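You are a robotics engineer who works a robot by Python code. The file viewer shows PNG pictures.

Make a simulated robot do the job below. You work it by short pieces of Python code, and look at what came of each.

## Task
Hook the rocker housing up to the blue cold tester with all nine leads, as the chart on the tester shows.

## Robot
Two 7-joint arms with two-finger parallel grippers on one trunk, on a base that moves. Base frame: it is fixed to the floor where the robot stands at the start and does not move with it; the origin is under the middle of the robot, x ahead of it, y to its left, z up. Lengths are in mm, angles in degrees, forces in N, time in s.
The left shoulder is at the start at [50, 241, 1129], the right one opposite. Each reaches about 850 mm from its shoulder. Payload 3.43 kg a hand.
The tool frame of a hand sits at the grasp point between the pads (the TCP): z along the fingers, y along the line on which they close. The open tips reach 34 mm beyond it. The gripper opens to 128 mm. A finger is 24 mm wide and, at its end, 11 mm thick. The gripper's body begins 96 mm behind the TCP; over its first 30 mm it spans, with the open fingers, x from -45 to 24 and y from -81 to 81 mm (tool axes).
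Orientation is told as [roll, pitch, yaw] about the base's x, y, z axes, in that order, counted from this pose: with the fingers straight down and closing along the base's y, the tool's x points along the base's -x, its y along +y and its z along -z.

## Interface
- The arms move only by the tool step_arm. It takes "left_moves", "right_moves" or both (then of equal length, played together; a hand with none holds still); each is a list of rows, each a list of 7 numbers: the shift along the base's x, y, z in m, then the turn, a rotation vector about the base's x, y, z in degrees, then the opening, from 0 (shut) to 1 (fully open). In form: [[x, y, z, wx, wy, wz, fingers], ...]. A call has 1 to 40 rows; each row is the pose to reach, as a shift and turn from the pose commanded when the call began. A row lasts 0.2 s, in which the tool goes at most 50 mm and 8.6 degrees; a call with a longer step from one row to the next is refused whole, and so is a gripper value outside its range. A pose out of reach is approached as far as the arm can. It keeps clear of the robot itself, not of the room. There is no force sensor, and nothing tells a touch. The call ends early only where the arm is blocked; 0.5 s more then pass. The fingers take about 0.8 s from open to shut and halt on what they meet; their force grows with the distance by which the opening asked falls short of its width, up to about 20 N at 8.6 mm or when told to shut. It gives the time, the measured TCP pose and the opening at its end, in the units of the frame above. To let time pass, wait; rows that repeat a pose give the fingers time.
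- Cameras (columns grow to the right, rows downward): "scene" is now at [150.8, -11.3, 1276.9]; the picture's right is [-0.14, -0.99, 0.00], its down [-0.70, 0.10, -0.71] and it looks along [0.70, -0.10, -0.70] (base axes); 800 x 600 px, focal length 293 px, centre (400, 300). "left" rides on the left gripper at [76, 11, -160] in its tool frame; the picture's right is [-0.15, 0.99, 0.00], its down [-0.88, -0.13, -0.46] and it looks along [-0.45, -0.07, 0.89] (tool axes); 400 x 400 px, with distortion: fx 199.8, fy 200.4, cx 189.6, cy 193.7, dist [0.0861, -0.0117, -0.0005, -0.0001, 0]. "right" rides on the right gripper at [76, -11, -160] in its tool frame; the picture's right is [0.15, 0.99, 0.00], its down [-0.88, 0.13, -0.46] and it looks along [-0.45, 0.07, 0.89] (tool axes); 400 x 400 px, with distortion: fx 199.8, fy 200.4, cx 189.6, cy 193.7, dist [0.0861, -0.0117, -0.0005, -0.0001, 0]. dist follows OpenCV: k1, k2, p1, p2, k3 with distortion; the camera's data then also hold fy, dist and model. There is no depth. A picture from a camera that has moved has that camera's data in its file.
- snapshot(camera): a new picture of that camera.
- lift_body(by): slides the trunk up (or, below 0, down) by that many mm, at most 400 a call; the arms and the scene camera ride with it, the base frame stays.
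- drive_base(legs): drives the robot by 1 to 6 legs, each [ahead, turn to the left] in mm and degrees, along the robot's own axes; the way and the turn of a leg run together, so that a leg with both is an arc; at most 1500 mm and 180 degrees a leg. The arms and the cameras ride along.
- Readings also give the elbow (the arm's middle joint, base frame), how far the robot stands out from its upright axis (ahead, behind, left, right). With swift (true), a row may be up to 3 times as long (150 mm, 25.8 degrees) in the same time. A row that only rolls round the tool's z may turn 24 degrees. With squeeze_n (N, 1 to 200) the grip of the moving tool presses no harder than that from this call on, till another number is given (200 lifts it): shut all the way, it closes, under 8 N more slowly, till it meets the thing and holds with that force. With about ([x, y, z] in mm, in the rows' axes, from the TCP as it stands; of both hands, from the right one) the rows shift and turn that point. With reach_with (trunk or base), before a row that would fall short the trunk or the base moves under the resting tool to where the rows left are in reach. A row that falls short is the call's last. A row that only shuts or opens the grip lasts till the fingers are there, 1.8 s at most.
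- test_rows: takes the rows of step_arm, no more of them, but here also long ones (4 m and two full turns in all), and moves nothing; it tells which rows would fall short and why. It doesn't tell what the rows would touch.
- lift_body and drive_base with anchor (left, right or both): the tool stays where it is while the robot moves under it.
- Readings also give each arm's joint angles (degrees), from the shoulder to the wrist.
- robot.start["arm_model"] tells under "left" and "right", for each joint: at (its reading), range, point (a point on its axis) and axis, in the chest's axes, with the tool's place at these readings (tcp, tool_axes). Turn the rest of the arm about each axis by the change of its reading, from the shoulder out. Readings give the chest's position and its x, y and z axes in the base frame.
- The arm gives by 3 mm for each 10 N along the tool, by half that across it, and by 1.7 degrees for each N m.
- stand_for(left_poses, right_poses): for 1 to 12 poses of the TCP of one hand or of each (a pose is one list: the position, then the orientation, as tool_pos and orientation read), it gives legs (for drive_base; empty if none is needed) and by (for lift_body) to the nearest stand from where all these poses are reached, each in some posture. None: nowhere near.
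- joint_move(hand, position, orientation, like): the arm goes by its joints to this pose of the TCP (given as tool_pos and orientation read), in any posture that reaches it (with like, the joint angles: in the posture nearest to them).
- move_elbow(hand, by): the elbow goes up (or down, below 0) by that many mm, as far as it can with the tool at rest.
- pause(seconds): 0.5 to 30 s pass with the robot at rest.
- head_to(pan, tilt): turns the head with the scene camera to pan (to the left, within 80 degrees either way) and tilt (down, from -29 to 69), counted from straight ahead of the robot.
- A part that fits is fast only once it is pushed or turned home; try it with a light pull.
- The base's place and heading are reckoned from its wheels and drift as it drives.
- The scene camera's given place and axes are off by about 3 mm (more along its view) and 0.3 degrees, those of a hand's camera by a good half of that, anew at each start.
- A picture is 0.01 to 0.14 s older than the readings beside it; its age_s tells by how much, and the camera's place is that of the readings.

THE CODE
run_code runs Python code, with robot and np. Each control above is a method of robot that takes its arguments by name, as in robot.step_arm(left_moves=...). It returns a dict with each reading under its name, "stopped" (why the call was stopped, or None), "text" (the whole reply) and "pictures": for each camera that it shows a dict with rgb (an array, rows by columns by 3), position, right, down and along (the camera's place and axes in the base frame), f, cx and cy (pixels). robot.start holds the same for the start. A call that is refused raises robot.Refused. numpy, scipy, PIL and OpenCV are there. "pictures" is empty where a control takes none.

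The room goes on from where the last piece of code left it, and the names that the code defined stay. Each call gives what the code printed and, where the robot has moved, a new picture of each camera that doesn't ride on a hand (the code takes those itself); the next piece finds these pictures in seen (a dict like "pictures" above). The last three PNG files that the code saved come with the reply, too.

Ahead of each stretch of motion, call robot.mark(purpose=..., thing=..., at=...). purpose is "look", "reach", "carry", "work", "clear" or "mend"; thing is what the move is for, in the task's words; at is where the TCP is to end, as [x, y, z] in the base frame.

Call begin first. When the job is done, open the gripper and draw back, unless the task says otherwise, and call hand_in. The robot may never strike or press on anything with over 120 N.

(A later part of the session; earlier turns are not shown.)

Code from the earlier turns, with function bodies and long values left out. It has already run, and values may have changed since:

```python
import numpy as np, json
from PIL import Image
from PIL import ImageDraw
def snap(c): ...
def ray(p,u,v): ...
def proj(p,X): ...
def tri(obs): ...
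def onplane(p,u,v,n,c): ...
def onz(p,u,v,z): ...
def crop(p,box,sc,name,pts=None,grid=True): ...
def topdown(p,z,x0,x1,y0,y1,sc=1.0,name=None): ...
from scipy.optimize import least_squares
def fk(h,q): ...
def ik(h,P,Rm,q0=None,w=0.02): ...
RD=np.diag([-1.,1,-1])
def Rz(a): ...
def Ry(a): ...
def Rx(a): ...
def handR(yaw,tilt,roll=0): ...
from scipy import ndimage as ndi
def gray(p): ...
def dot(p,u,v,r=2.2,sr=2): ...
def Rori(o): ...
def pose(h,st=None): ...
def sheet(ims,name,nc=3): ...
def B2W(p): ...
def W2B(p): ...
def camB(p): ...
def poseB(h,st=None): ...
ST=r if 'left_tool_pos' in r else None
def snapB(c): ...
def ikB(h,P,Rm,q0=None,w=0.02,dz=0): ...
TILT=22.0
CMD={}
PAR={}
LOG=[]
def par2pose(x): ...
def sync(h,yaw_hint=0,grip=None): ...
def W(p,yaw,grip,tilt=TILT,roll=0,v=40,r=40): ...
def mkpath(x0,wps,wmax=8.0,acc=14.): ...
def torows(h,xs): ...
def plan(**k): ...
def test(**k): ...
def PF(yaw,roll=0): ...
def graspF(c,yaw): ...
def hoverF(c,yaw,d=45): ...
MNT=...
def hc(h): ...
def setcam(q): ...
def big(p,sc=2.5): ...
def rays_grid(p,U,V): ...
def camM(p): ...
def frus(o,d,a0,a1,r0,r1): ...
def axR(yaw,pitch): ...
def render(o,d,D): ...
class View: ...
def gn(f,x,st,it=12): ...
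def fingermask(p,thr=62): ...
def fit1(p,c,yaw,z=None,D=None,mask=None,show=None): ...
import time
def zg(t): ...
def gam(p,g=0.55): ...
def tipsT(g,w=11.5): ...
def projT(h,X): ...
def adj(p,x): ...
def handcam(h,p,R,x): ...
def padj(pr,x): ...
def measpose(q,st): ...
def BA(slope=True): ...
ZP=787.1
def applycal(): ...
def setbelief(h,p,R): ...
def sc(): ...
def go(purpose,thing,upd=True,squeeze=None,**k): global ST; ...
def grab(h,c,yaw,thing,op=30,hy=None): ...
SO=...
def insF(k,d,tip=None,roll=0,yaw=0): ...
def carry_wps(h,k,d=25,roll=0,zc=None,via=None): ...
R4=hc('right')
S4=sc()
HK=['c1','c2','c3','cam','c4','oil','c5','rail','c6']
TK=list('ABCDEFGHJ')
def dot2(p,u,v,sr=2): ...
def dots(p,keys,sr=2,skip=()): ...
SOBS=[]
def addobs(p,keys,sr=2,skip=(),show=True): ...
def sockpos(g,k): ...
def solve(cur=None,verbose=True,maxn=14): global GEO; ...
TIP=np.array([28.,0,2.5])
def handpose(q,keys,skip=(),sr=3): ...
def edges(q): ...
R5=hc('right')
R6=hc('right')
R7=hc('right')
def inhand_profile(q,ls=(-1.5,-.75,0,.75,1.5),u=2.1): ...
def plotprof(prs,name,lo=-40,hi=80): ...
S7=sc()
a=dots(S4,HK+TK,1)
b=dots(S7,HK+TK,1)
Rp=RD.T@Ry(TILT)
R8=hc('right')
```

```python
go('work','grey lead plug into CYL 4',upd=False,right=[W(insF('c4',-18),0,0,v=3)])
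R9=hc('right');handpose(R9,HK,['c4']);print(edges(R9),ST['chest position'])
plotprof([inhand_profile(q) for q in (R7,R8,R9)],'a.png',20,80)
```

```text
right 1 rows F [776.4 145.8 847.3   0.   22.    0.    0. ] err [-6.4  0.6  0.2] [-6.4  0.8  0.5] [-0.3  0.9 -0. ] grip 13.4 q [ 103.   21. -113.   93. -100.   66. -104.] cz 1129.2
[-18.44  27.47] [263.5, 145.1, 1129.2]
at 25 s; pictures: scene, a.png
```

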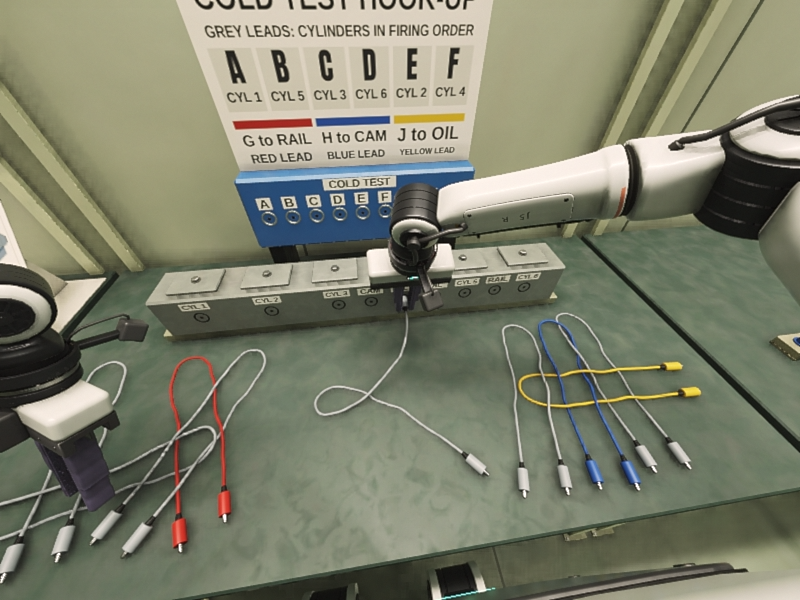

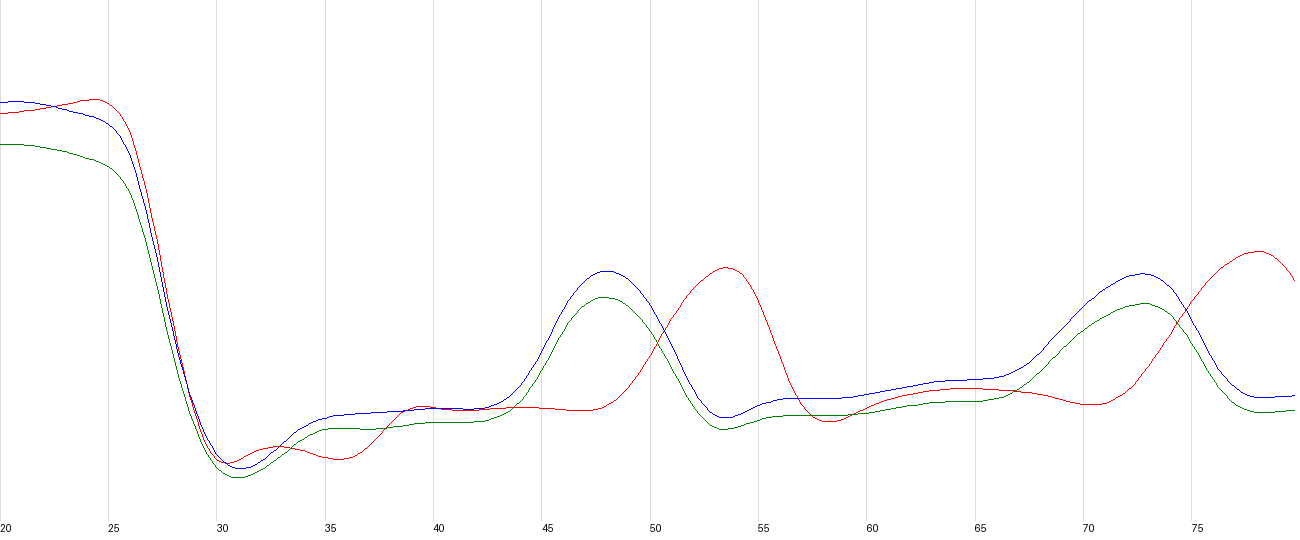

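```python
def dot2(p,u,v,sr=2):
    g=gray(p);H,Wd=g.shape
    if not(7<u<Wd-8 and 7<v<H-8): return None
    gs=ndi.gaussian_filter(g,0.8);u0,v0=int(round(u)),int(round(v));w=gs[v0-sr:v0+sr+1,u0-sr:u0+sr+1];j,i=np.unravel_index(w.argmin(),w.shape);u0+=i-sr;v0+=j-sr
    r=2.3 if p['name']=='scene' else 3.8;R=4;V,U=np.mgrid[v0-R:v0+R+1,u0-R:u0+R+1];m=((U-u0)**2+(V-v0)**2<=(r+.5)**2)&(U>=0)&(U<Wd)&(V>=0)&(V<H)
    U,V=U[m],V[m];z=g[V,U]
    def f(x):
        a,b=U-x[0],V-x[1];return x[3]+x[7]*a+x[8]*b-x[4]*np.exp(-((a/x[2])**2+(b/x[5])**2+2*x[6]*a*b/x[2]/x[5])/2)-z
    lo=[u0-2,v0-2,.5,0,0,.5,-.7,-3,-3];hi=[u0+2,v0+2,3.5,300,300,3,.7,3,3]
    rs=least_squares(f,[u0,v0,1.2,np.median(z),np.median(z)-z.min()+.1,1.2,0,0,0],bounds=(lo,hi));x=rs.x;e=np.sqrt(np.mean(rs.fun**2))
    ok=x[4]>0.3*x[3] and e<0.09*x[4] and x[2]<3.3 and x[5]<2.6 and x[3]>32
    return x[:2] if ok else None
def depth(q,k,roll=0,skip=()):
    keys=HK if k in HK else TK;h=q['name'];p,R=poseB(h,q['st']);q2=dict(q,cmd=(q['cmd'][0]+np.where(np.abs(p-q['cmd'][0])>1.8,p-q['cmd'][0],0),R));setcam(q2)
    r=handpose(q2,keys,list(skip)+[k])
    if r is None: print('  no dots');P,R=p,R
    else: P,R=r
    tip=P+34*R[:,2]+R@(RD.T@Ry(TILT))@TIP;d=tip-SO[k];print('  tip - socket',np.round(d,2),'edges',edges(q));return d
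depth(R9,'c4')
go('work','grey lead plug in CYL 4, light pull',upd=False,right=[W(insF('c4',-8.8),0,0,v=6)])
R10=hc('right');depth(R10,'c4');print(ST['chest position'])
plotprof([inhand_profile(q) for q in (R7,R9,R10)],'a.png',20,80)
```

```text
cam dev [-0.2   0.44 -0.28 -0.    0.01 -0.09] F dev [-7.12  0.26 -0.48] ['c3', 'cam', 'oil', 'c5'] cost 0.1
  tip - socket [10.92  0.23 -0.93] edges [-18.44  27.47]
right 2 rows F [767.2 145.8 847.3   0.   22.    0.    0. ] err [ 2.2  0.4 -0.3] [ 2.4  0.2 -0.2] [ 0.  -0.3  0.1] grip 13.5 q [ 103.   22. -113.   95. -102.   65. -102.] cz 1129.8
  cam dev [-0.26  0.2  -0.78 -0.02  0.02 -0.1 ] F dev [ 2.11  0.2  -0.72] ['c3', 'cam', 'oil', 'c5'] cost 0.4
  tip - socket [10.89  0.2  -0.58] edges [-18.24  27.34]
[266.2, 144.1, 1129.8]
at 26 s; pictures: scene, a.png
```

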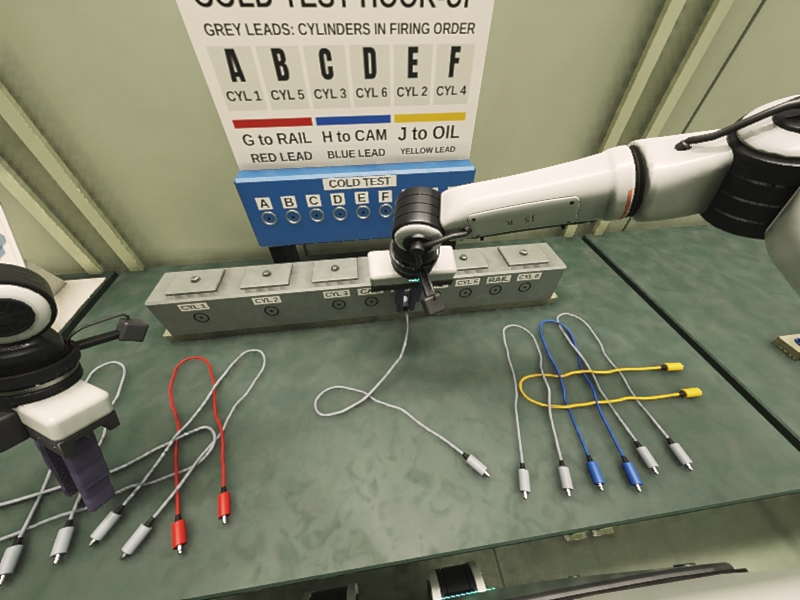

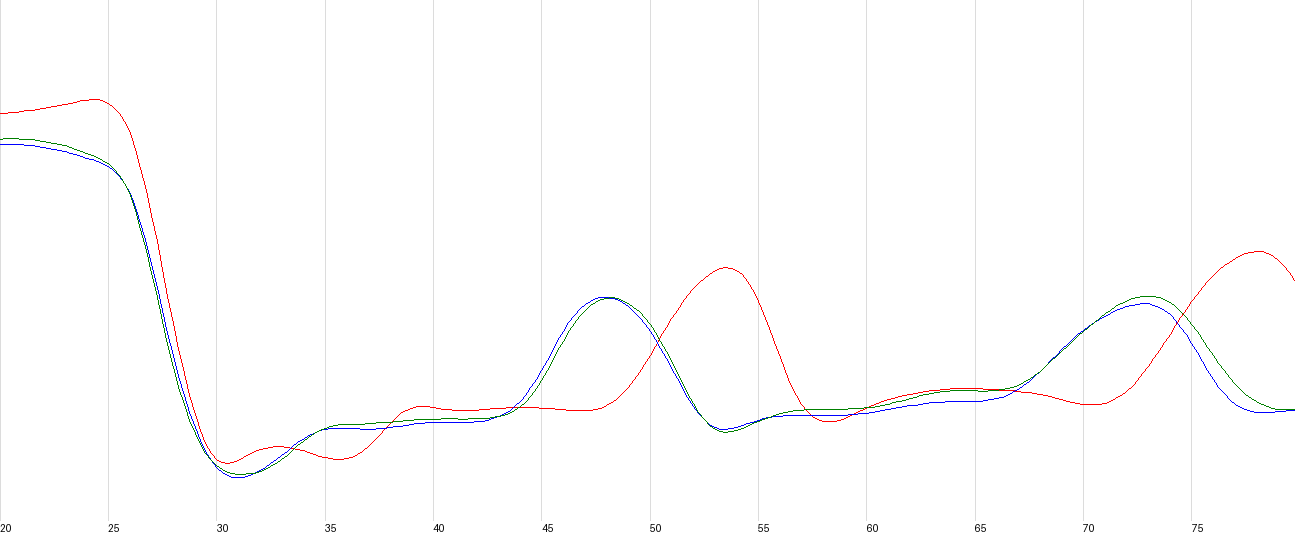

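```python
def locate(p,c,yaw,mask=None,show=None):
    c,y,e=fit1(p,np.r_[c[:2],ZP],yaw,mask=mask,show=show);print(' plug',p['name'],np.round(c,1),round(y,1),'e',round(e,1));return c,y
def leave_wps(h,c,yaw,d=45,op=30,zc=900,via=None):
    x=PAR[h].copy();R=handR(*x[3:6]);x[6]=28
    a=x[:3]-38*R[:,2];Hv=hoverF(c,yaw,d);H2=hoverF(c,yaw,d+35)
    b=a+[-45,0,12]
    wps=[W(a,x[3],28,roll=x[5],v=25,r=20),W(b,yaw*0.06,op,roll=x[5]*.8,r=30)]
    mid=np.r_[(b[:2]+H2[:2])/2,max(zc,(b[2]+H2[2])/2)] if via is None else np.array(via,float)
    wps+=[W(mid,yaw*.53,op,roll=x[5]*.3,r=120),W(H2,yaw*.97,op,r=25),W(Hv,yaw,op,v=25)]
    return np.vstack([x,mkpath(x,wps)])
def next_plug(h,c,yaw,thing,**k):
    xs=leave_wps(h,c,yaw,**k);go('clear','plug just seated',upd=False,**{h:xs[:4]}) if False else None
    return go('reach',thing,**{h:xs})
S=sc();c,y=locate(S,[448,-49],-194)
xs=leave_wps('right',c,y);test(right=xs)
go('reach','second grey lead plug',right=xs)
def look(h,c,y,name='a.png'):
    q=hc(h);ims=[];c2,y2=locate(q,c,y,fingermask(q),ims);S=sc();c3,y3=locate(S,c2,y2,fingermask(S),ims)
    sheet([crop(gam(q,.8),(90,70,290,240),3.5,None,proj(q,c2))]+ims,name);return c2,y2
c,y=look('right',c,y)
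```

```text
plug scene [446.8 -47.7 787.1] -192.8 e 8.8
29 rows: every row is in reach
right 29 rows F [ 465.2  -51.9  826.7 -192.8   22.     0.    30. ] err [ 0.7  0.3 -1.4] [-0.1 -1.6 -2.4] [ 0.1 -0.   0.4] grip 29.7 q [ 110.   68. -124.  125.  -72.   82.   64.] cz 1126.5
 plug right [445.6 -46.4 787.1] -195.8 e 3.2
 plug scene [446.3 -46.1 787.1] -197.6 e 7.7
at 33 s; pictures: scene
```

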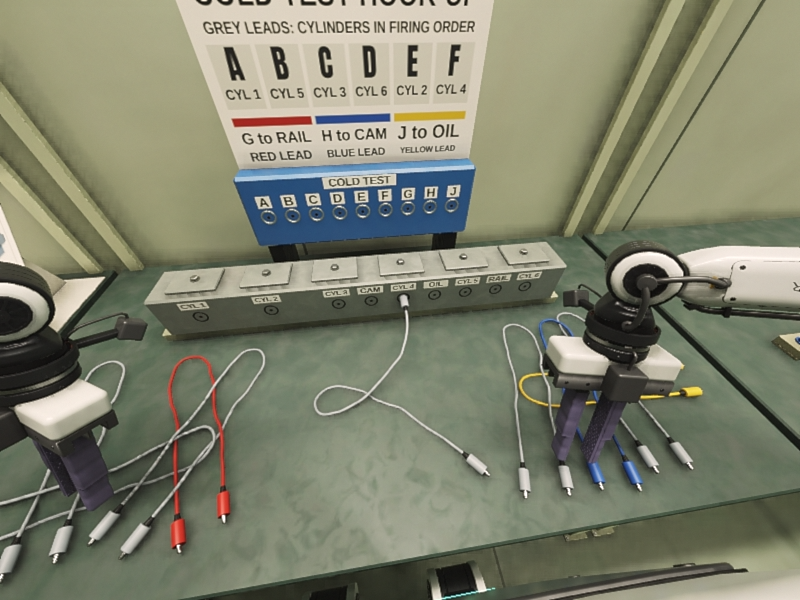

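```python
def look(h,c,y,name='a.png'):
    q=hc(h);ims=[];c2,y2=locate(q,c,y,fingermask(q),ims);S=sc()
    try: c3,y3=locate(S,c2,y2,fingermask(S),ims)
    except Exception as e: print('scene fit failed')
    sheet([crop(gam(q,.8),(100,80,280,240),3.5,None,proj(q,c2))]+[i.resize((min(i.width,630),i.height*min(i.width,630)//i.width)) for i in ims],name);return c2,y2
def tipfrom(q,u):
    h=q['name'];ca,_,cu=(RD.T@Ry(TILT)).T@(MNT[h][0]-[0,0,34]);j,f=edges(q)
    af=(f-ca)*(cu-u-7.2)/(cu-2.1)+ca-.75; aj=(j-ca)*(cu-u-1.7)/(cu-2.1)+ca+37.9
    print('  edges',j,f,'front from',round(af,2),round(aj,2));return np.array([(af+aj)/2+10,0,u])
print(tipfrom(R4,2.5))
U0={'right':2.7,'left':2.5}
def pick(h,c,y,thing,op=30,hy=None):
    grab(h,c,y,thing,op,hy);q=hc(h);print('  u by belief',round(ZP-PAR[h][2],2));tipfrom(q,U0[h]);return q
def present(h,k,thing,roll=0,d=24,skip=(),w=None,**kw):
    global TIP,QP
    TIP=np.array([27.5,0,U0[h]]);w=w or carry_wps(h,k,d,roll,**kw)
    ok=go('carry',thing,**{h:w})
    if ok: measure(h,k,skip)
def measure(h,k,skip=(),name='a.png'):
    global TIP,QP
    q=hc(h);QP=q;keys=HK if k in HK else TK
    o=addobs(q,keys,3,skip=[k]+list(skip))
    if len(o)>=2:
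        pr,cam=solve(q);setbelief(h,*pr)
    else: SOBS.pop();cam=q;print('TOO FEW DOTS')
    TIP=tipfrom(q,U0[h])
    sheet([crop(gam(q,.8),(20,120,360,260),3.2,None,proj(cam,[SO[x] for x in keys])),crop(gam(q,.8),(155,145,225,225),6,None,proj(cam,SO[k]))],'x.png',1) if False else None
    a=crop(gam(q,.8),(10,110,370,270),3.2,None,proj(cam,[SO[x] for x in keys]));b=crop(gam(q,.8),(155,145,225,230),6,None,proj(cam,SO[k]))
    im=Image.new('RGB',(a.width+b.width,a.height));im.paste(a,(0,0));im.paste(b,(a.width,0));im.save(name)
G=pick('right',c,y-.5,'second grey lead plug')
if 11<ST['right_grip_width']<16: present('right','c5','grey lead plug to CYL 5')
```

```text
edges -18.26 27.51 front from 18.02 17.88
[27.946  0.     2.5  ]
right 6 rows F [ 447.5  -47.   785.  -196.3   22.     0.     0. ] err [ 0.8 -0.3  1.5] [-1.2 -0.8  0.6] [ 0.   0.1 -0.3] grip 13.8 q [ 102.   70. -123.  127.  -78.   77.   68.] cz 1126.7
  u by belief 1.56
  edges -21.69 22.2 front from 12.76 14.33
right 30 rows F [735.1  13.9 847.1   0.   22.    0.    0. ] err [-0.7  0.1  3.3] [0.5 1.6 3. ] [ 0.1  0.1 -0.2] grip 13.8 q [ 105.   47. -114.  111. -106.   65. -111.] cz 1127.2
right {'cam': (-1.0, -0.7), 'oil': (-0.8, -0.5), 'rail': (-0.6, -0.3), 'c6': (-0.5, -0.1)}
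GEO [787.05 211.7  848.87  66.12 886.54 211.75 994.48  44.02   0.12  -0.04] sd [1.02 0.65 0.93 0.19 1.49 0.71 0.83 0.14] cost 21.6 n 184
 cal [ 0.51 -0.23 -0.38  0.   -0.01 -0.02 -0.    0.   -0.    0.   -0.    0.    0.05 -0.02  0.23  0.01 -0.01  0.03]
 pose corr [-0.03  0.3   0.27  0.05 -0.02 -0.05] res {'cam': (0.0, 0.0), 'oil': (-0.0, -0.0), 'rail': (0.0, -0.0), 'c6': (0.0, 0.0)}
  edges -21.78 22.56 front from 13.1 14.24
at 41 s; pictures: scene, a.png
```

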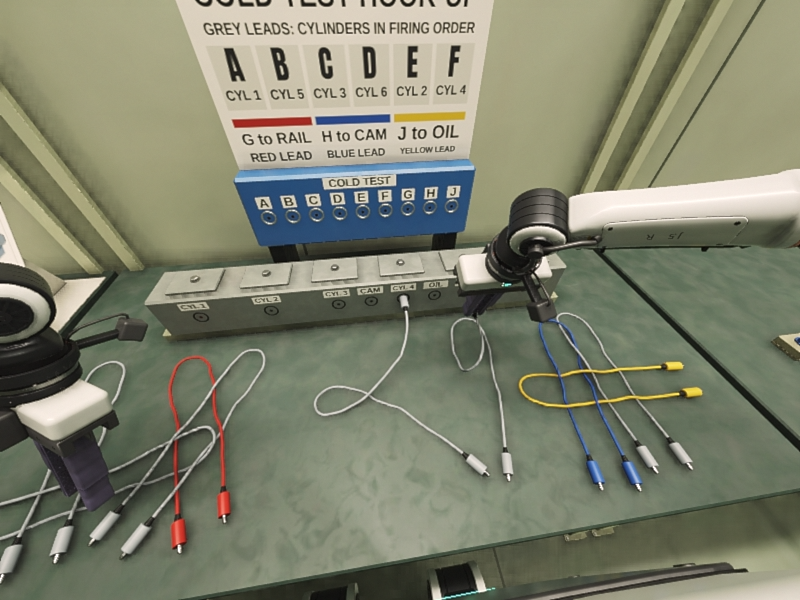

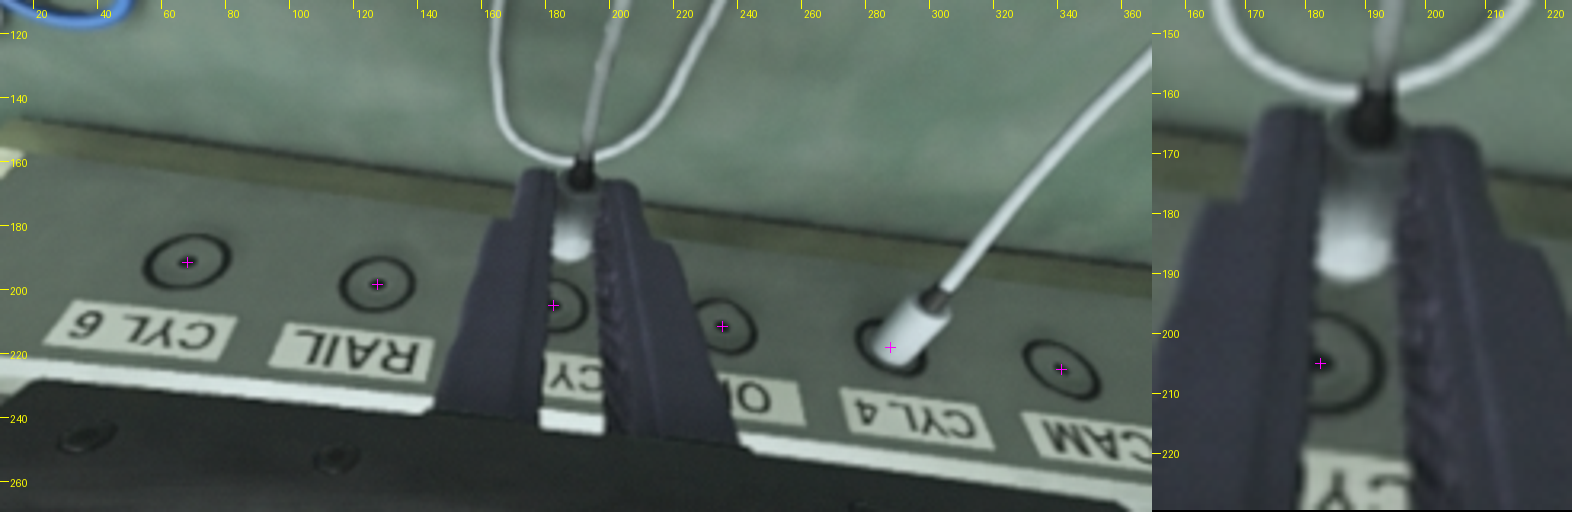

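```python
def depth(q,k,skip=(),u=None):
    keys=HK if k in HK else TK;h=q['name'];p,R=poseB(h,q['st']);q2=dict(q,cmd=(q['cmd'][0]+np.where(np.abs(p-q['cmd'][0])>1.8,p-q['cmd'][0],0),R));setcam(q2)
    r=handpose(q2,keys,list(skip)+[k]+list(USED))
    if r is None: print('  no dots');P,R=p,R
    else: P,R=r
    tp=tipfrom(q,TIP[2]);tip=P+34*R[:,2]+R@(RD.T@Ry(TILT))@tp;d=tip-SO[k];print('  => tip - socket',np.round(d,2),'slip',round(tp[0]-TIP[0],2));return d,tp[0]-TIP[0]
USED=['c4'];NAME=dict(c1='CYL 1',c2='CYL 2',c3='CYL 3',c4='CYL 4',c5='CYL 5',c6='CYL 6',cam='CAM',oil='OIL',rail='RAIL');NAME.update({k:'tester socket '+k for k in TK})
def insert(h,k,col='grey',roll=0,skip=()):
    th=col+' lead plug into '+NAME[k];qs=[QP]
    def fin(res):
        sheet([crop(gam(q,.8),(160,150,220,225),6.5,None) for q in qs],'a.png',4);return res
    go('work',th,upd=False,**{h:[W(insF(k,7,roll=roll),0,0,roll=roll,v=12,r=5),W(insF(k,-6,roll=roll),0,0,roll=roll,v=4)]})
    q=hc(h);qs.append(q);d,sl=depth(q,k,skip)
    if d[0]<2.6 or abs(sl)>1: print('NOT ENTERED');return fin(False)
    go('work',th,upd=False,**{h:[W(insF(k,-17,roll=roll),0,0,roll=roll,v=4)]})
    q=hc(h);qs.append(q);d,sl=depth(q,k,skip)
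    if d[0]<9.3 or abs(sl)>1.5: print('NOT HOME');return fin(False)
    go('work',th+', light pull',upd=False,**{h:[W(insF(k,-(d[0]-sl-2.0),roll=roll),0,0,roll=roll,v=6)]})
    q=hc(h);qs.append(q);d2,sl2=depth(q,k,skip)
    ok=d2[0]>d[0]-0.7;print('HOLDS' if ok else 'CAME LOOSE')
    if ok: USED.append(k)
    return fin(ok)
TIP=tipfrom(QP,0.9);print(TIP)
insert('right','c5')
```

```text
edges -21.78 22.56 front from 15.11 15.71
[25.41  0.    0.9 ]
right 5 rows F [768.1  13.3 848.    0.   22.    0.    0. ] err [-4.4 -1.9 -1.5] [-5.1 -1.  -1.5] [ 0.   0.6 -0.1] grip 13.8 q [ 103.   44. -113.  103. -103.   64. -116.] cz 1128.1
  cam dev [ 0.06 -0.1  -2.12  0.02  0.05 -0.16] F dev [-4.65 -1.99 -2.26] ['cam', 'oil', 'rail', 'c6'] cost 1.0
  edges -21.71 22.57 front from 15.12 15.78
  => tip - socket [ 1.4  -2.11 -2.55] slip 0.04
NOT ENTERED
at 42 s; pictures: scene, a.png
```

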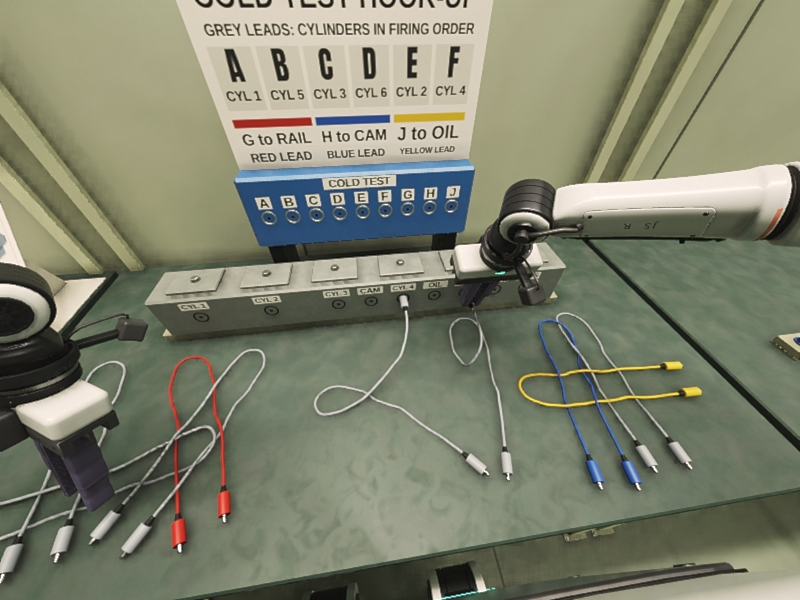

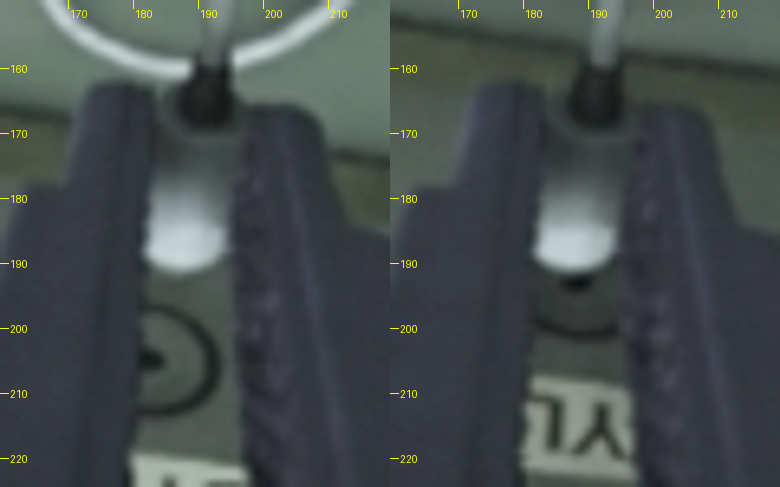

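```python
x=PAR['right'].copy();setbelief('right',CMD['right'][0]+[-.5,-1.9,-2.3],CMD['right'][1])
go('mend','grey lead plug at CYL 5',upd=False,right=[W(PAR['right'][:3]+[-7,0,0],0,0,v=6,r=2),W(insF('c5',3),0,0,v=4)])
q=hc('right');d,sl=depth(q,'c5')
sheet([crop(gam(q,.8),(160,150,220,225),6.5,None,proj(q,SO['c5']))],'a.png',4)
for l in LOG[-6:]: print(l[5]['t'],np.round(l[1][:4],1),np.round(l[2],1),np.round(l[3],1),W2B(l[5]['chest position']).round(1),l[5]['chest axes'][2],l[5]['right_joint angles'])
```

```text
right 2 rows F [759.1  13.3 848.    0.   22.    0.    0. ] err [1.8 0.6 1.5] [1.5 1.9 0.7] [-0.1 -0.1  0.4] grip 13.8 q [ 104.   44. -113.  105. -105.   64. -115.] cz 1127.3
  cam dev [-0.57  0.87 -0.31 -0.    0.02 -0.18] F dev [ 1.3   0.86 -0.29] ['cam', 'oil', 'rail', 'c6'] cost 0.9
  edges -21.73 22.67 front from 15.21 15.76
  => tip - socket [-1.62  0.95 -0.25] slip 0.08
25.9 [767.2 145.8 847.3   0. ] [ 2.2  0.4 -0.3] [ 2.4  0.2 -0.2] [ 206.7  221.1 1129.8] [0.0006, -0.0001, 1.0] [103.1, 21.7, -112.8, 95.1, -101.9, 65.1, -101.9]
32.6 [ 465.2  -51.9  826.7 -192.8] [ 0.7  0.3 -1.4] [-0.1 -1.6 -2.4] [ 205.6  220.2 1126.5] [0.0001, 0.0, 1.0] [110.3, 68.3, -124.1, 125.4, -72.1, 82.3, 63.6]
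34.5 [ 447.5  -47.   785.  -196.3] [ 0.8 -0.3  1.5] [-1.2 -0.8  0.6] [ 206.9  221.2 1126.7] [0.0, 0.0, 1.0] [101.8, 69.9, -123.1, 127.2, -78.5, 77.1, 68.5]
40.8 [735.1  13.9 847.1   0. ] [-0.7  0.1  3.3] [0.5 1.6 3. ] [ 207.   221.2 1127.2] [0.0001, 0.0, 1.0] [105.1, 46.6, -114.0, 111.0, -105.9, 65.2, -110.6]
42.1 [768.1  13.3 848.    0. ] [-4.4 -1.9 -1.5] [-5.1 -1.  -1.5] [ 204.8  221.  1128.1] [-0.0012, 0.0004, 1.0] [103.4, 43.8, -113.2, 103.2, -103.4, 63.9, -115.8]
42.7 [759.1  13.3 848.    0. ] [1.8 0.6 1.5] [1.5 1.9 0.7] [ 205.8  221.2 1127.3] [-0.0001, 0.0, 1.0] [103.7, 44.3, -113.2, 105.0, -104.6, 64.1, -114.6]
at 43 s; pictures: scene, a.png
```

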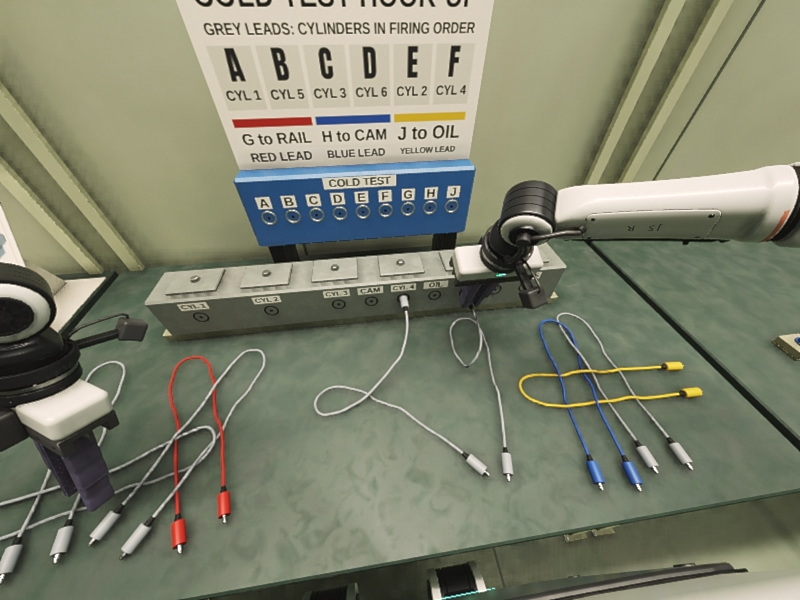

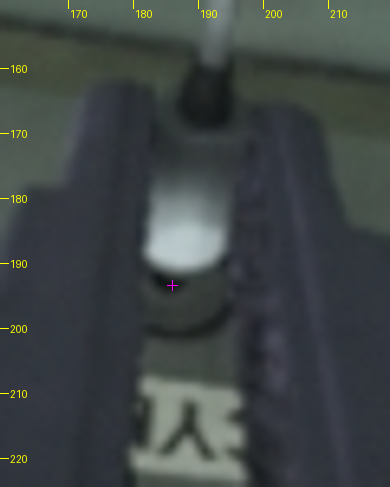

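```python
def shift(h,e): setbelief(h,CMD[h][0]+np.array(e,float),CMD[h][1])
def insert(h,k,col='grey',roll=0,skip=(),stage=0):
    th=col+' lead plug into '+NAME[k];qs=[]
    def fin(res):
        sheet([crop(gam(q,.8),(160,150,220,225),6.5,None) for q in qs],'a.png',4);return res
    if stage==0:
        x=PAR[h];d0=(insF(k,0,roll=roll)-x[:3])[0]
        go('work',th,upd=False,**{h:[W(insF(k,d0*.6,roll=roll),0,0,roll=roll,v=4,r=1),W(insF(k,-6,roll=roll),0,0,roll=roll,v=4)]})
        q=hc(h);qs.append(q);d,sl=depth(q,k,skip)
        if d[0]<2.8 or abs(sl)>1: print('NOT ENTERED');return fin(False)
    go('work',th,upd=False,**{h:[W(insF(k,-17,roll=roll),0,0,roll=roll,v=4)]})
    q=hc(h);qs.append(q);d,sl=depth(q,k,skip)
    if d[0]<9.5 or abs(sl)>1.5: print('NOT HOME');return fin(False)
    go('work',th+', light pull',upd=False,**{h:[W(insF(k,-(d[0]-sl-2.0),roll=roll),0,0,roll=roll,v=6)]})
    q=hc(h);qs.append(q);d2,sl2=depth(q,k,skip)
    ok=d2[0]>d[0]-0.7;print('HOLDS' if ok else 'CAME LOOSE')
    if ok: USED.append(k)
    return fin(ok)
shift('right',[.7,.6,-.25])
insert('right','c5')
```

```text
right 3 rows F [768.1  13.3 848.    0.   22.    0.    0. ] err [-3.6 -0.1  1.2] [-2.4 -0.7  1.2] [-0.1  0.3  0.2] grip 13.8 q [ 104.   44. -113.  103. -103.   64. -116.] cz 1127.3
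  cam dev [ 1.22  0.21  0.41 -0.03 -0.04  0.01] F dev [-2.49  0.18  0.35] ['cam', 'oil', 'rail', 'c6'] cost 0.5
  edges -21.82 22.48 front from 15.03 15.67
  => tip - socket [3.45 0.26 0.23] slip -0.06
right 3 rows F [779.1  13.3 848.    0.   22.    0.    0. ] err [-5.2 -0.4  1. ] [-6.7  1.4  0.4] [-0.1  1.   0.5] grip 13.8 q [ 103.   42. -113.  100. -102.   63. -118.] cz 1131.6
  cam dev [-1.07  0.22  0.57 -0.04  0.01 -0.25] F dev [-6.83  0.2   0.35] ['cam', 'oil', 'rail', 'c6'] cost 0.6
  edges -22.32 22.44 front from 14.99 15.17
  => tip - socket [ 9.85  0.29 -0.09] slip -0.33
right 2 rows F [770.2  13.3 848.    0.   22.    0.    0. ] err [ 3.1 -0.3  0.8] [ 1.3 -0.1  0.1] [-0.1  0.1  0.2] grip 13.8 q [ 103.   43. -113.  102. -104.   63. -116.] cz 1131.3
  cam dev [-0.94  0.25  0.17 -0.04  0.02 -0.06] F dev [2.07 0.2  0.15] ['cam', 'oil', 'rail', 'c6'] cost 0.2
  edges -22.02 22.4 front from 14.95 15.47
  => tip - socket [10.06  0.25  0.1 ] slip -0.2
HOLDS
at 45 s; pictures: scene, a.png
```

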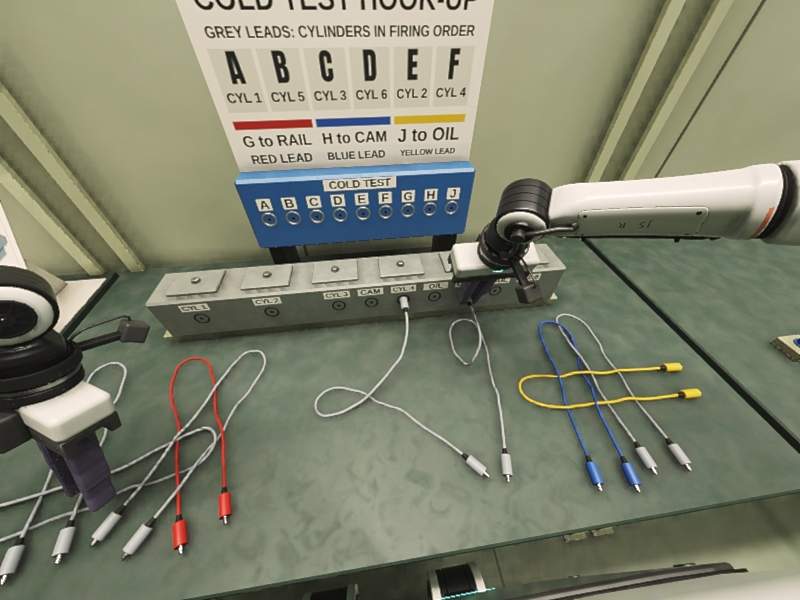

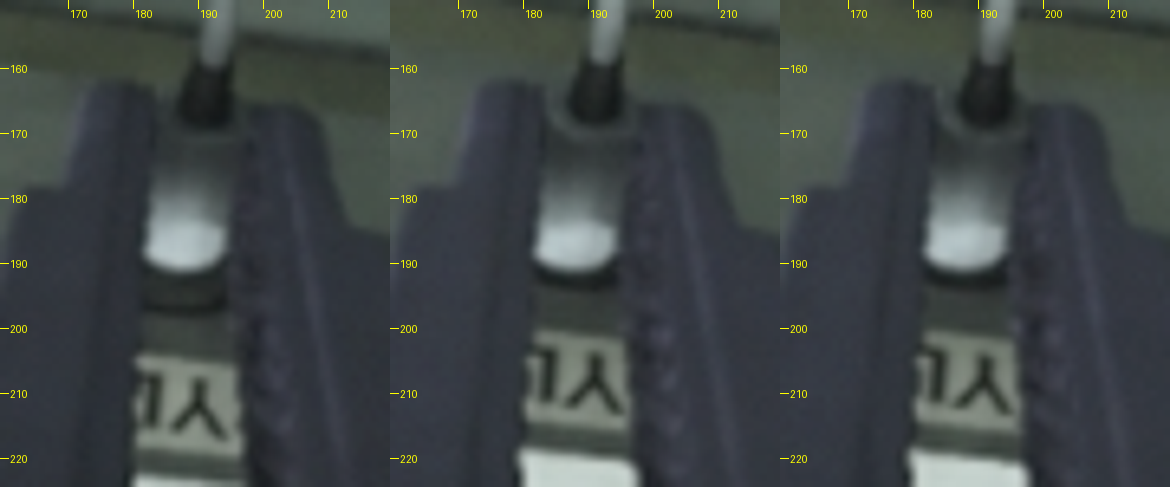

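```python
def leave(h,c,yaw,thing,dotest=False,**k):
    global ST
    xs=leave_wps(h,c,yaw,**k)
    if dotest: test(**{h:xs})
    robot.mark(purpose='clear',thing='seated plug',at=[round(float(a),1) for a in B2W(CMD[h][0])])
    r=robot.step_arm(**{h+'_moves':[[0,0,0,0,0,0,28/128.]]});PAR[h][6]=28
    return go('reach',thing,**{h:xs[1:]})
S=sc();c,y=locate(S,[597,-362],-92)
test(right=leave_wps('right',c,y))
leave('right',c,y,'yellow lead plug')
c,y=look('right',c,y)
```

```text
plug scene [ 598.7 -360.8  787.1] -84.0 e 15.7
16 rows: every row is in reach
right 15 rows F [ 596.7 -342.1  826.7  -84.    22.     0.    30. ] err [ 0.6 -1.7 -1.7] [ 1.4 -1.  -2.4] [-0.   0.1 -0.3] grip 29.8 q [ 107.   85. -117.  106. -113.   85.  -73.] cz 1128.7
 plug right [ 599.  -361.7  787.1] -83.5 e 13.5
 plug scene [ 599.3 -359.6  787.1] -81.7 e 17.6
at 49 s; pictures: scene, a.png
```

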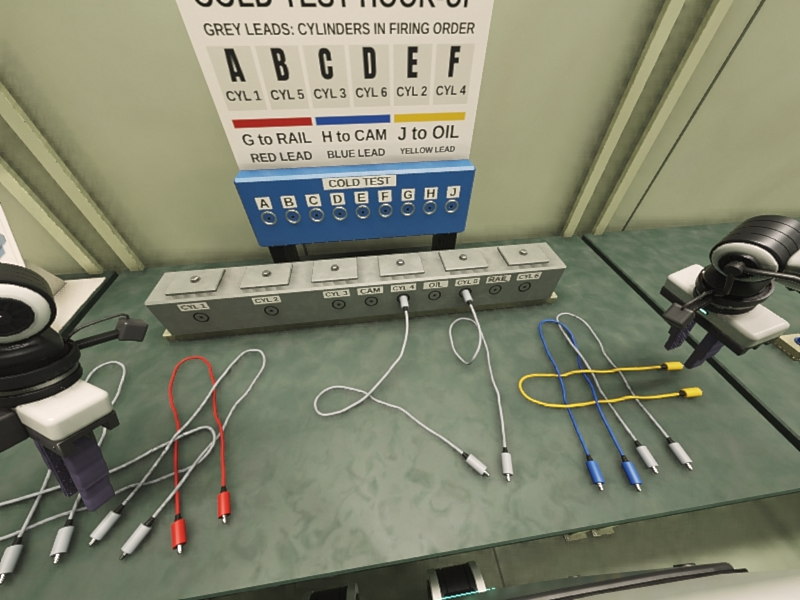

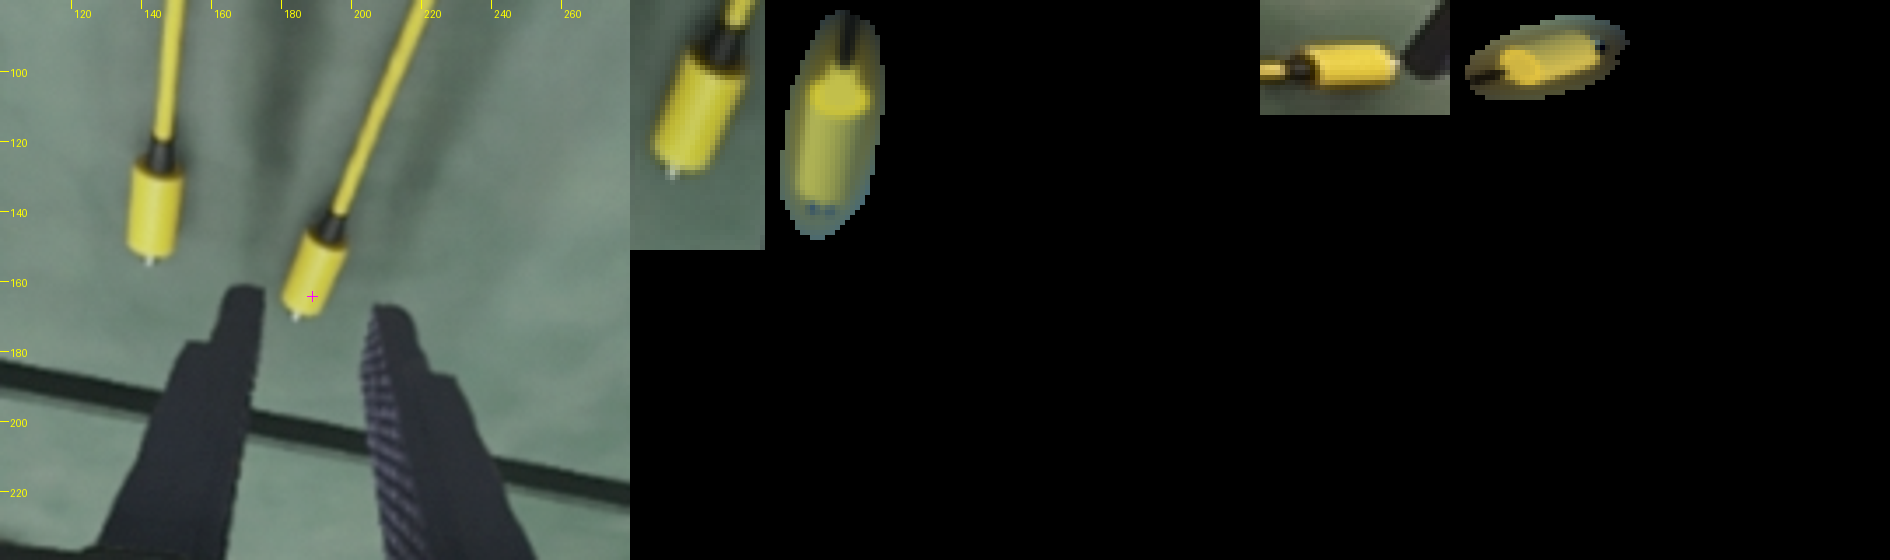

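```python
def locate(p,c,yaw,mask=None,show=None,rng=12,yr=12):
    c=np.r_[c[:2],ZP];v=View(p,c,axR(yaw,0),mask=mask,pad=rng*(1.1 if p['name']!='scene' else .6)+2,ss=2);best=[]
    for da in np.arange(-rng,rng+.1,3):
        for dl in np.arange(-rng/2,rng/2+.1,3):
            for dy in(-yr,0,yr):
                cc=c+PF(yaw)@[da,dl,0];r=v.res(cc,axR(yaw+dy,0));best.append((r@r,cc,yaw+dy))
    best.sort(key=lambda b:b[0]);out=[]
    for _,cc,yy in best[:2]:
        im=[];out.append(fit1(p,cc,yy,mask=mask,show=im)+(im,))
    c,y,e,im=min(out,key=lambda o:o[2])
    if show is not None: show+=im
    print(' plug',p['name'],np.round(c,1),round(y,1),'e',round(e,1));return c,y
def look(h,c,y,name='a.png'):
    q=hc(h);ims=[];c2,y2=locate(q,c,y,fingermask(q),ims,rng=9);S=sc()
    try: c3,y3=locate(S,c2,y2,fingermask(S),ims,rng=3,yr=4)
    except Exception as e: print('scene fit failed')
    a=crop(gam(q,.8),(100,80,280,240),3.5,None,proj(q,c2));im=Image.new('RGB',(1200,560));im.paste(a,(0,0));im.paste(ims[0],(640,0))
    if len(ims)>1: im.paste(ims[1],(640,300))
    im.save(name);return c2,y2
t_=time.time();c,y=look('right',c+[0,8,0],-94);print(time.time()-t_)
```

```text
plug right [ 597.  -349.9  787.1] -94.4 e 4.3
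 plug scene [ 597.5 -348.6  787.1] -93.3 e 8.2
4.770548105239868
at 49 s; pictures: a.png
```

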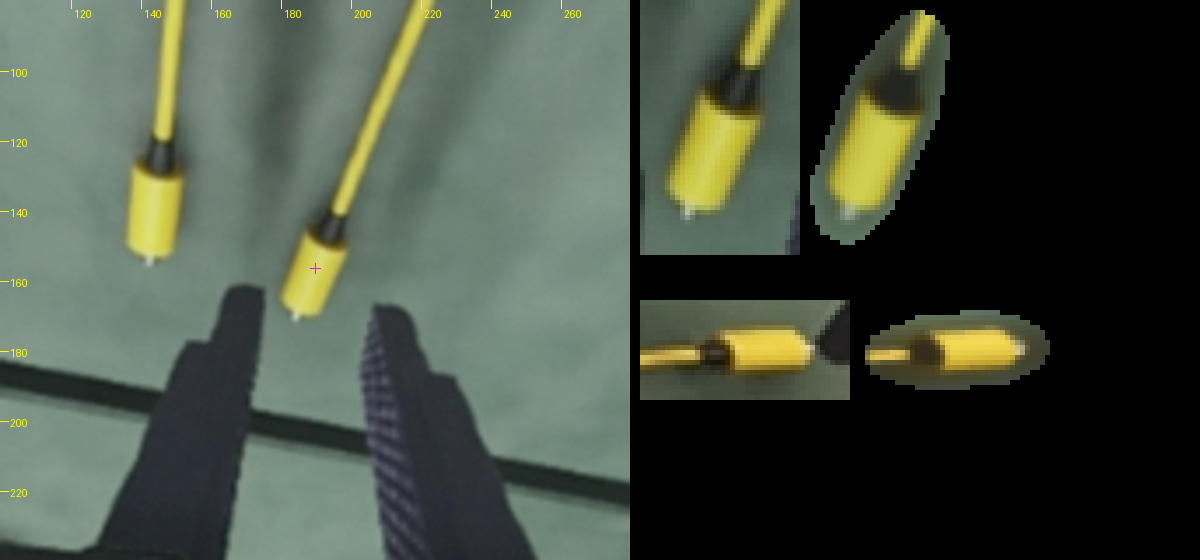

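```python
UC=3.3;AC=2.0
def pick(h,c,y,thing,op=30,hy=None,dz=0):
    global UG
    hy=y if hy is None else hy
    F=graspF(c,hy)+[0,0,dz];xs=mkpath(PAR[h],[W(F-14*handR(hy,TILT)[:,2],hy,op,v=20,r=8),W(F,hy,op,v=6)])
    z=xs[-1].copy();z[6]=0
    ok=go('reach',thing,**{h:np.vstack([xs,z])})
    l=LOG[-1];e=PF(hy).T@((l[2]+l[3])/2)*.85;u=UC-dz-e[2];a=AC-e[0]+14.2
    q=hc(h);af=tipfrom(q,u)[0]-10;res=af-a;u2=min(u+0.3*res,3.4)
    print('  u',round(u,2),'front planned',round(a,2),'seen',round(af,2),'-> u',round(u2,2));UG[h]=u2;GQ[h]=q
    return 11<ST[h+'_grip_width']<16
UG={};GQ={}
def carry_wps(h,k,d=7,roll=0,zc=None,via=None,lift=45,back=60):
    x=PAR[h];p=x[:3];y=x[3];E=insF(k,d,roll=roll);zc=zc or max(E[2]+35,885)
    a=p+[4,0,lift];pre=E+[-back-15,0,12]
    vias=[np.r_[(a[:2]+pre[:2])/2,zc]] if via is None else [np.array(v,float) for v in via]
    pts=[a]+vias+[pre];cl=np.cumsum([np.linalg.norm(pts[i+1]-pts[i]) for i in range(len(pts)-1)]);fr=cl/cl[-1]
    return [W(a,y,0,v=25,r=25)]+[W(v,y*(1-f),0,roll=roll*f,r=120) for v,f in zip(vias,fr)]+[W(pre,0,0,roll=roll,r=35),W(E+[-24,0,0],0,0,roll=roll,v=20,r=12),W(E,0,0,roll=roll,v=6)]
def measure(h,k,skip=(),name='a.png'):
    global TIP,QP
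    q=hc(h);QP=q;keys=HK if k in HK else TK
    o=addobs(q,keys,3,skip=[k]+list(skip)+USED)
    if len(o)>=2:
        pr,cam=solve(q);setbelief(h,*pr)
    else: SOBS.pop();cam=q;print('TOO FEW DOTS')
    TIP=tipfrom(q,UG[h]);print('  grasp edges',edges(GQ[h]),'tip - socket',np.round(PAR[h][:3]+PF(PAR[h][3],PAR[h][5])@TIP-SO[k],2))
    a=crop(gam(q,.8),(10,100,370,260),3.2,None,proj(cam,[SO[x] for x in keys]));b=crop(gam(q,.8),(155,145,225,230),6,None,proj(cam,SO[k]))
    im=Image.new('RGB',(a.width+b.width,a.height));im.paste(a,(0,0));im.paste(b,(a.width,0));im.save(name)
def present(h,k,thing,roll=0,d=7,skip=(),**kw):
    global TIP
    TIP=tipfrom(GQ[h],UG[h]);w=carry_wps(h,k,d,roll,**kw)
    if go('carry',thing,**{h:w}): measure(h,k,skip)
if pick('right',c,y,'yellow lead plug',dz=0.5): present('right','oil','yellow lead plug to OIL',via=[[630,-120,915]])
```

```text
right 6 rows F [ 597.2 -347.9  784.3  -94.4   22.     0.     0. ] err [-1.9  1.1  1.6] [0.1 1.3 3.2] [-0.1  0.1  0.3] grip 13.6 q [ 101.   80. -119.  100. -112.   82.  -61.] cz 1128.7
  edges -19.79 25.24 front from 17.85 17.82
  u 0.75 front planned 17.13 seen 17.83 -> u 0.96
  edges -19.79 25.24 front from 17.61 17.65
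right 20 rows F [752.7  79.5 847.9   0.   22.    0.    0. ] err [-0.   1.2  0.9] [-0.2  0.1  1.2] [-0.1  0.1  0.1] grip 13.6 q [ 102.   35. -110.  104. -106.   68. -106.] cz 1129.7
right {'c3': (0.4, 0.4), 'cam': (0.4, 0.4), 'rail': (0.8, 0.4)}
GEO [787.27 211.88 848.76  66.15 886.78 211.95 994.42  44.03   0.13  -0.04] sd [0.98 0.62 0.89 0.19 1.46 0.68 0.79 0.14] cost 22.6 n 196
 cal [ 0.41 -0.25 -0.37  0.   -0.01 -0.03  0.    0.   -0.    0.   -0.    0.    0.04 -0.02  0.22  0.02 -0.02  0.02]
 pose corr [-0.37 -0.35  0.08 -0.06  0.01 -0.01] res {'c3': (-0.0, 0.0), 'cam': (-0.0, 0.0), 'rail': (0.0, 0.0)}
  edges -19.86 24.98 front from 17.36 17.58
  grasp edges [-19.79  25.24] tip - socket [-7.88 -0.04  0.93]
at 55 s; pictures: scene, a.png
```

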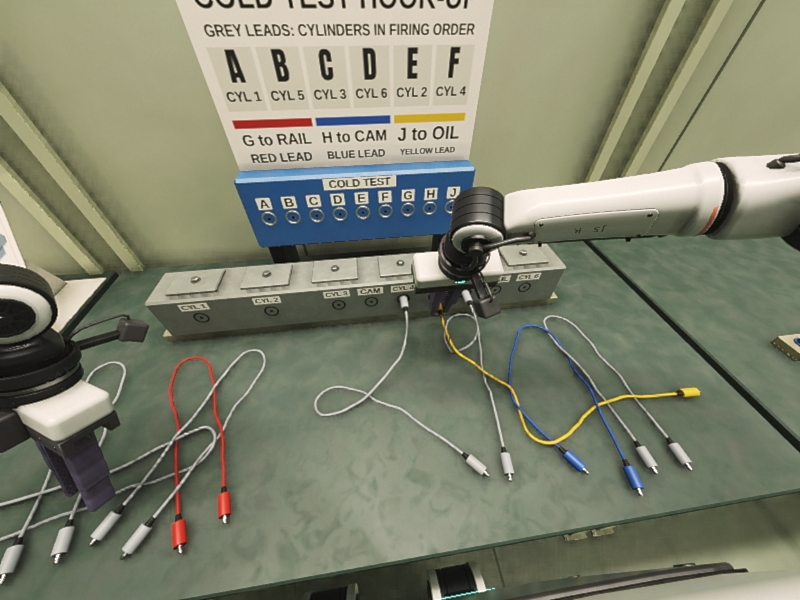

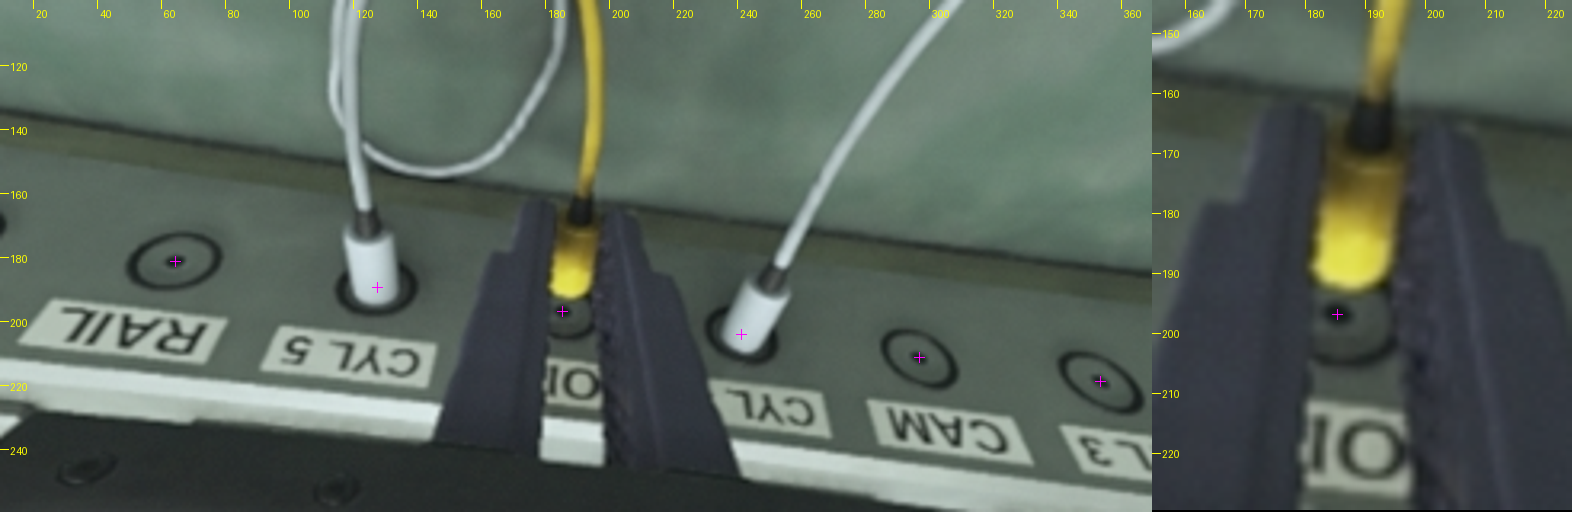

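```python
insert('right','oil','yellow')
```

```text
right 4 rows F [766.1  79.6 847.8   0.   22.    0.    0. ] err [-3.  -1.   1.1] [-2.1  1.2  0.4] [-0.1  0.4  0.3] grip 13.5 q [ 101.   34. -110.  101. -105.   67. -108.] cz 1129.7
  cam dev [ 0.97  0.41  0.09 -0.07 -0.02 -0.16] F dev [-2.24  0.34  0.01] ['c3', 'cam', 'rail'] cost 0.4
  edges -20.33 25.46 front from 17.82 17.11
  => tip - socket [ 3.76  0.39 -0.17] slip -0.0
right 3 rows F [777.1  79.6 847.8   0.   22.    0.    0. ] err [-9.1  0.4  1.3] [-6.4 -0.2  1.1] [-0.2  1.3  0. ] grip 13.5 q [ 100.   33. -109.   98. -103.   67. -111.] cz 1128.8
  cam dev [ 2.55  0.51  0.   -0.16 -0.05  0.01] F dev [-7.25  0.32 -0.27] ['c3', 'cam', 'rail'] cost 0.9
  edges -21.12 25.46 front from 17.82 16.32
  => tip - socket [ 9.37  0.34 -0.86] slip -0.4
NOT HOME
at 57 s; pictures: scene, a.png
```

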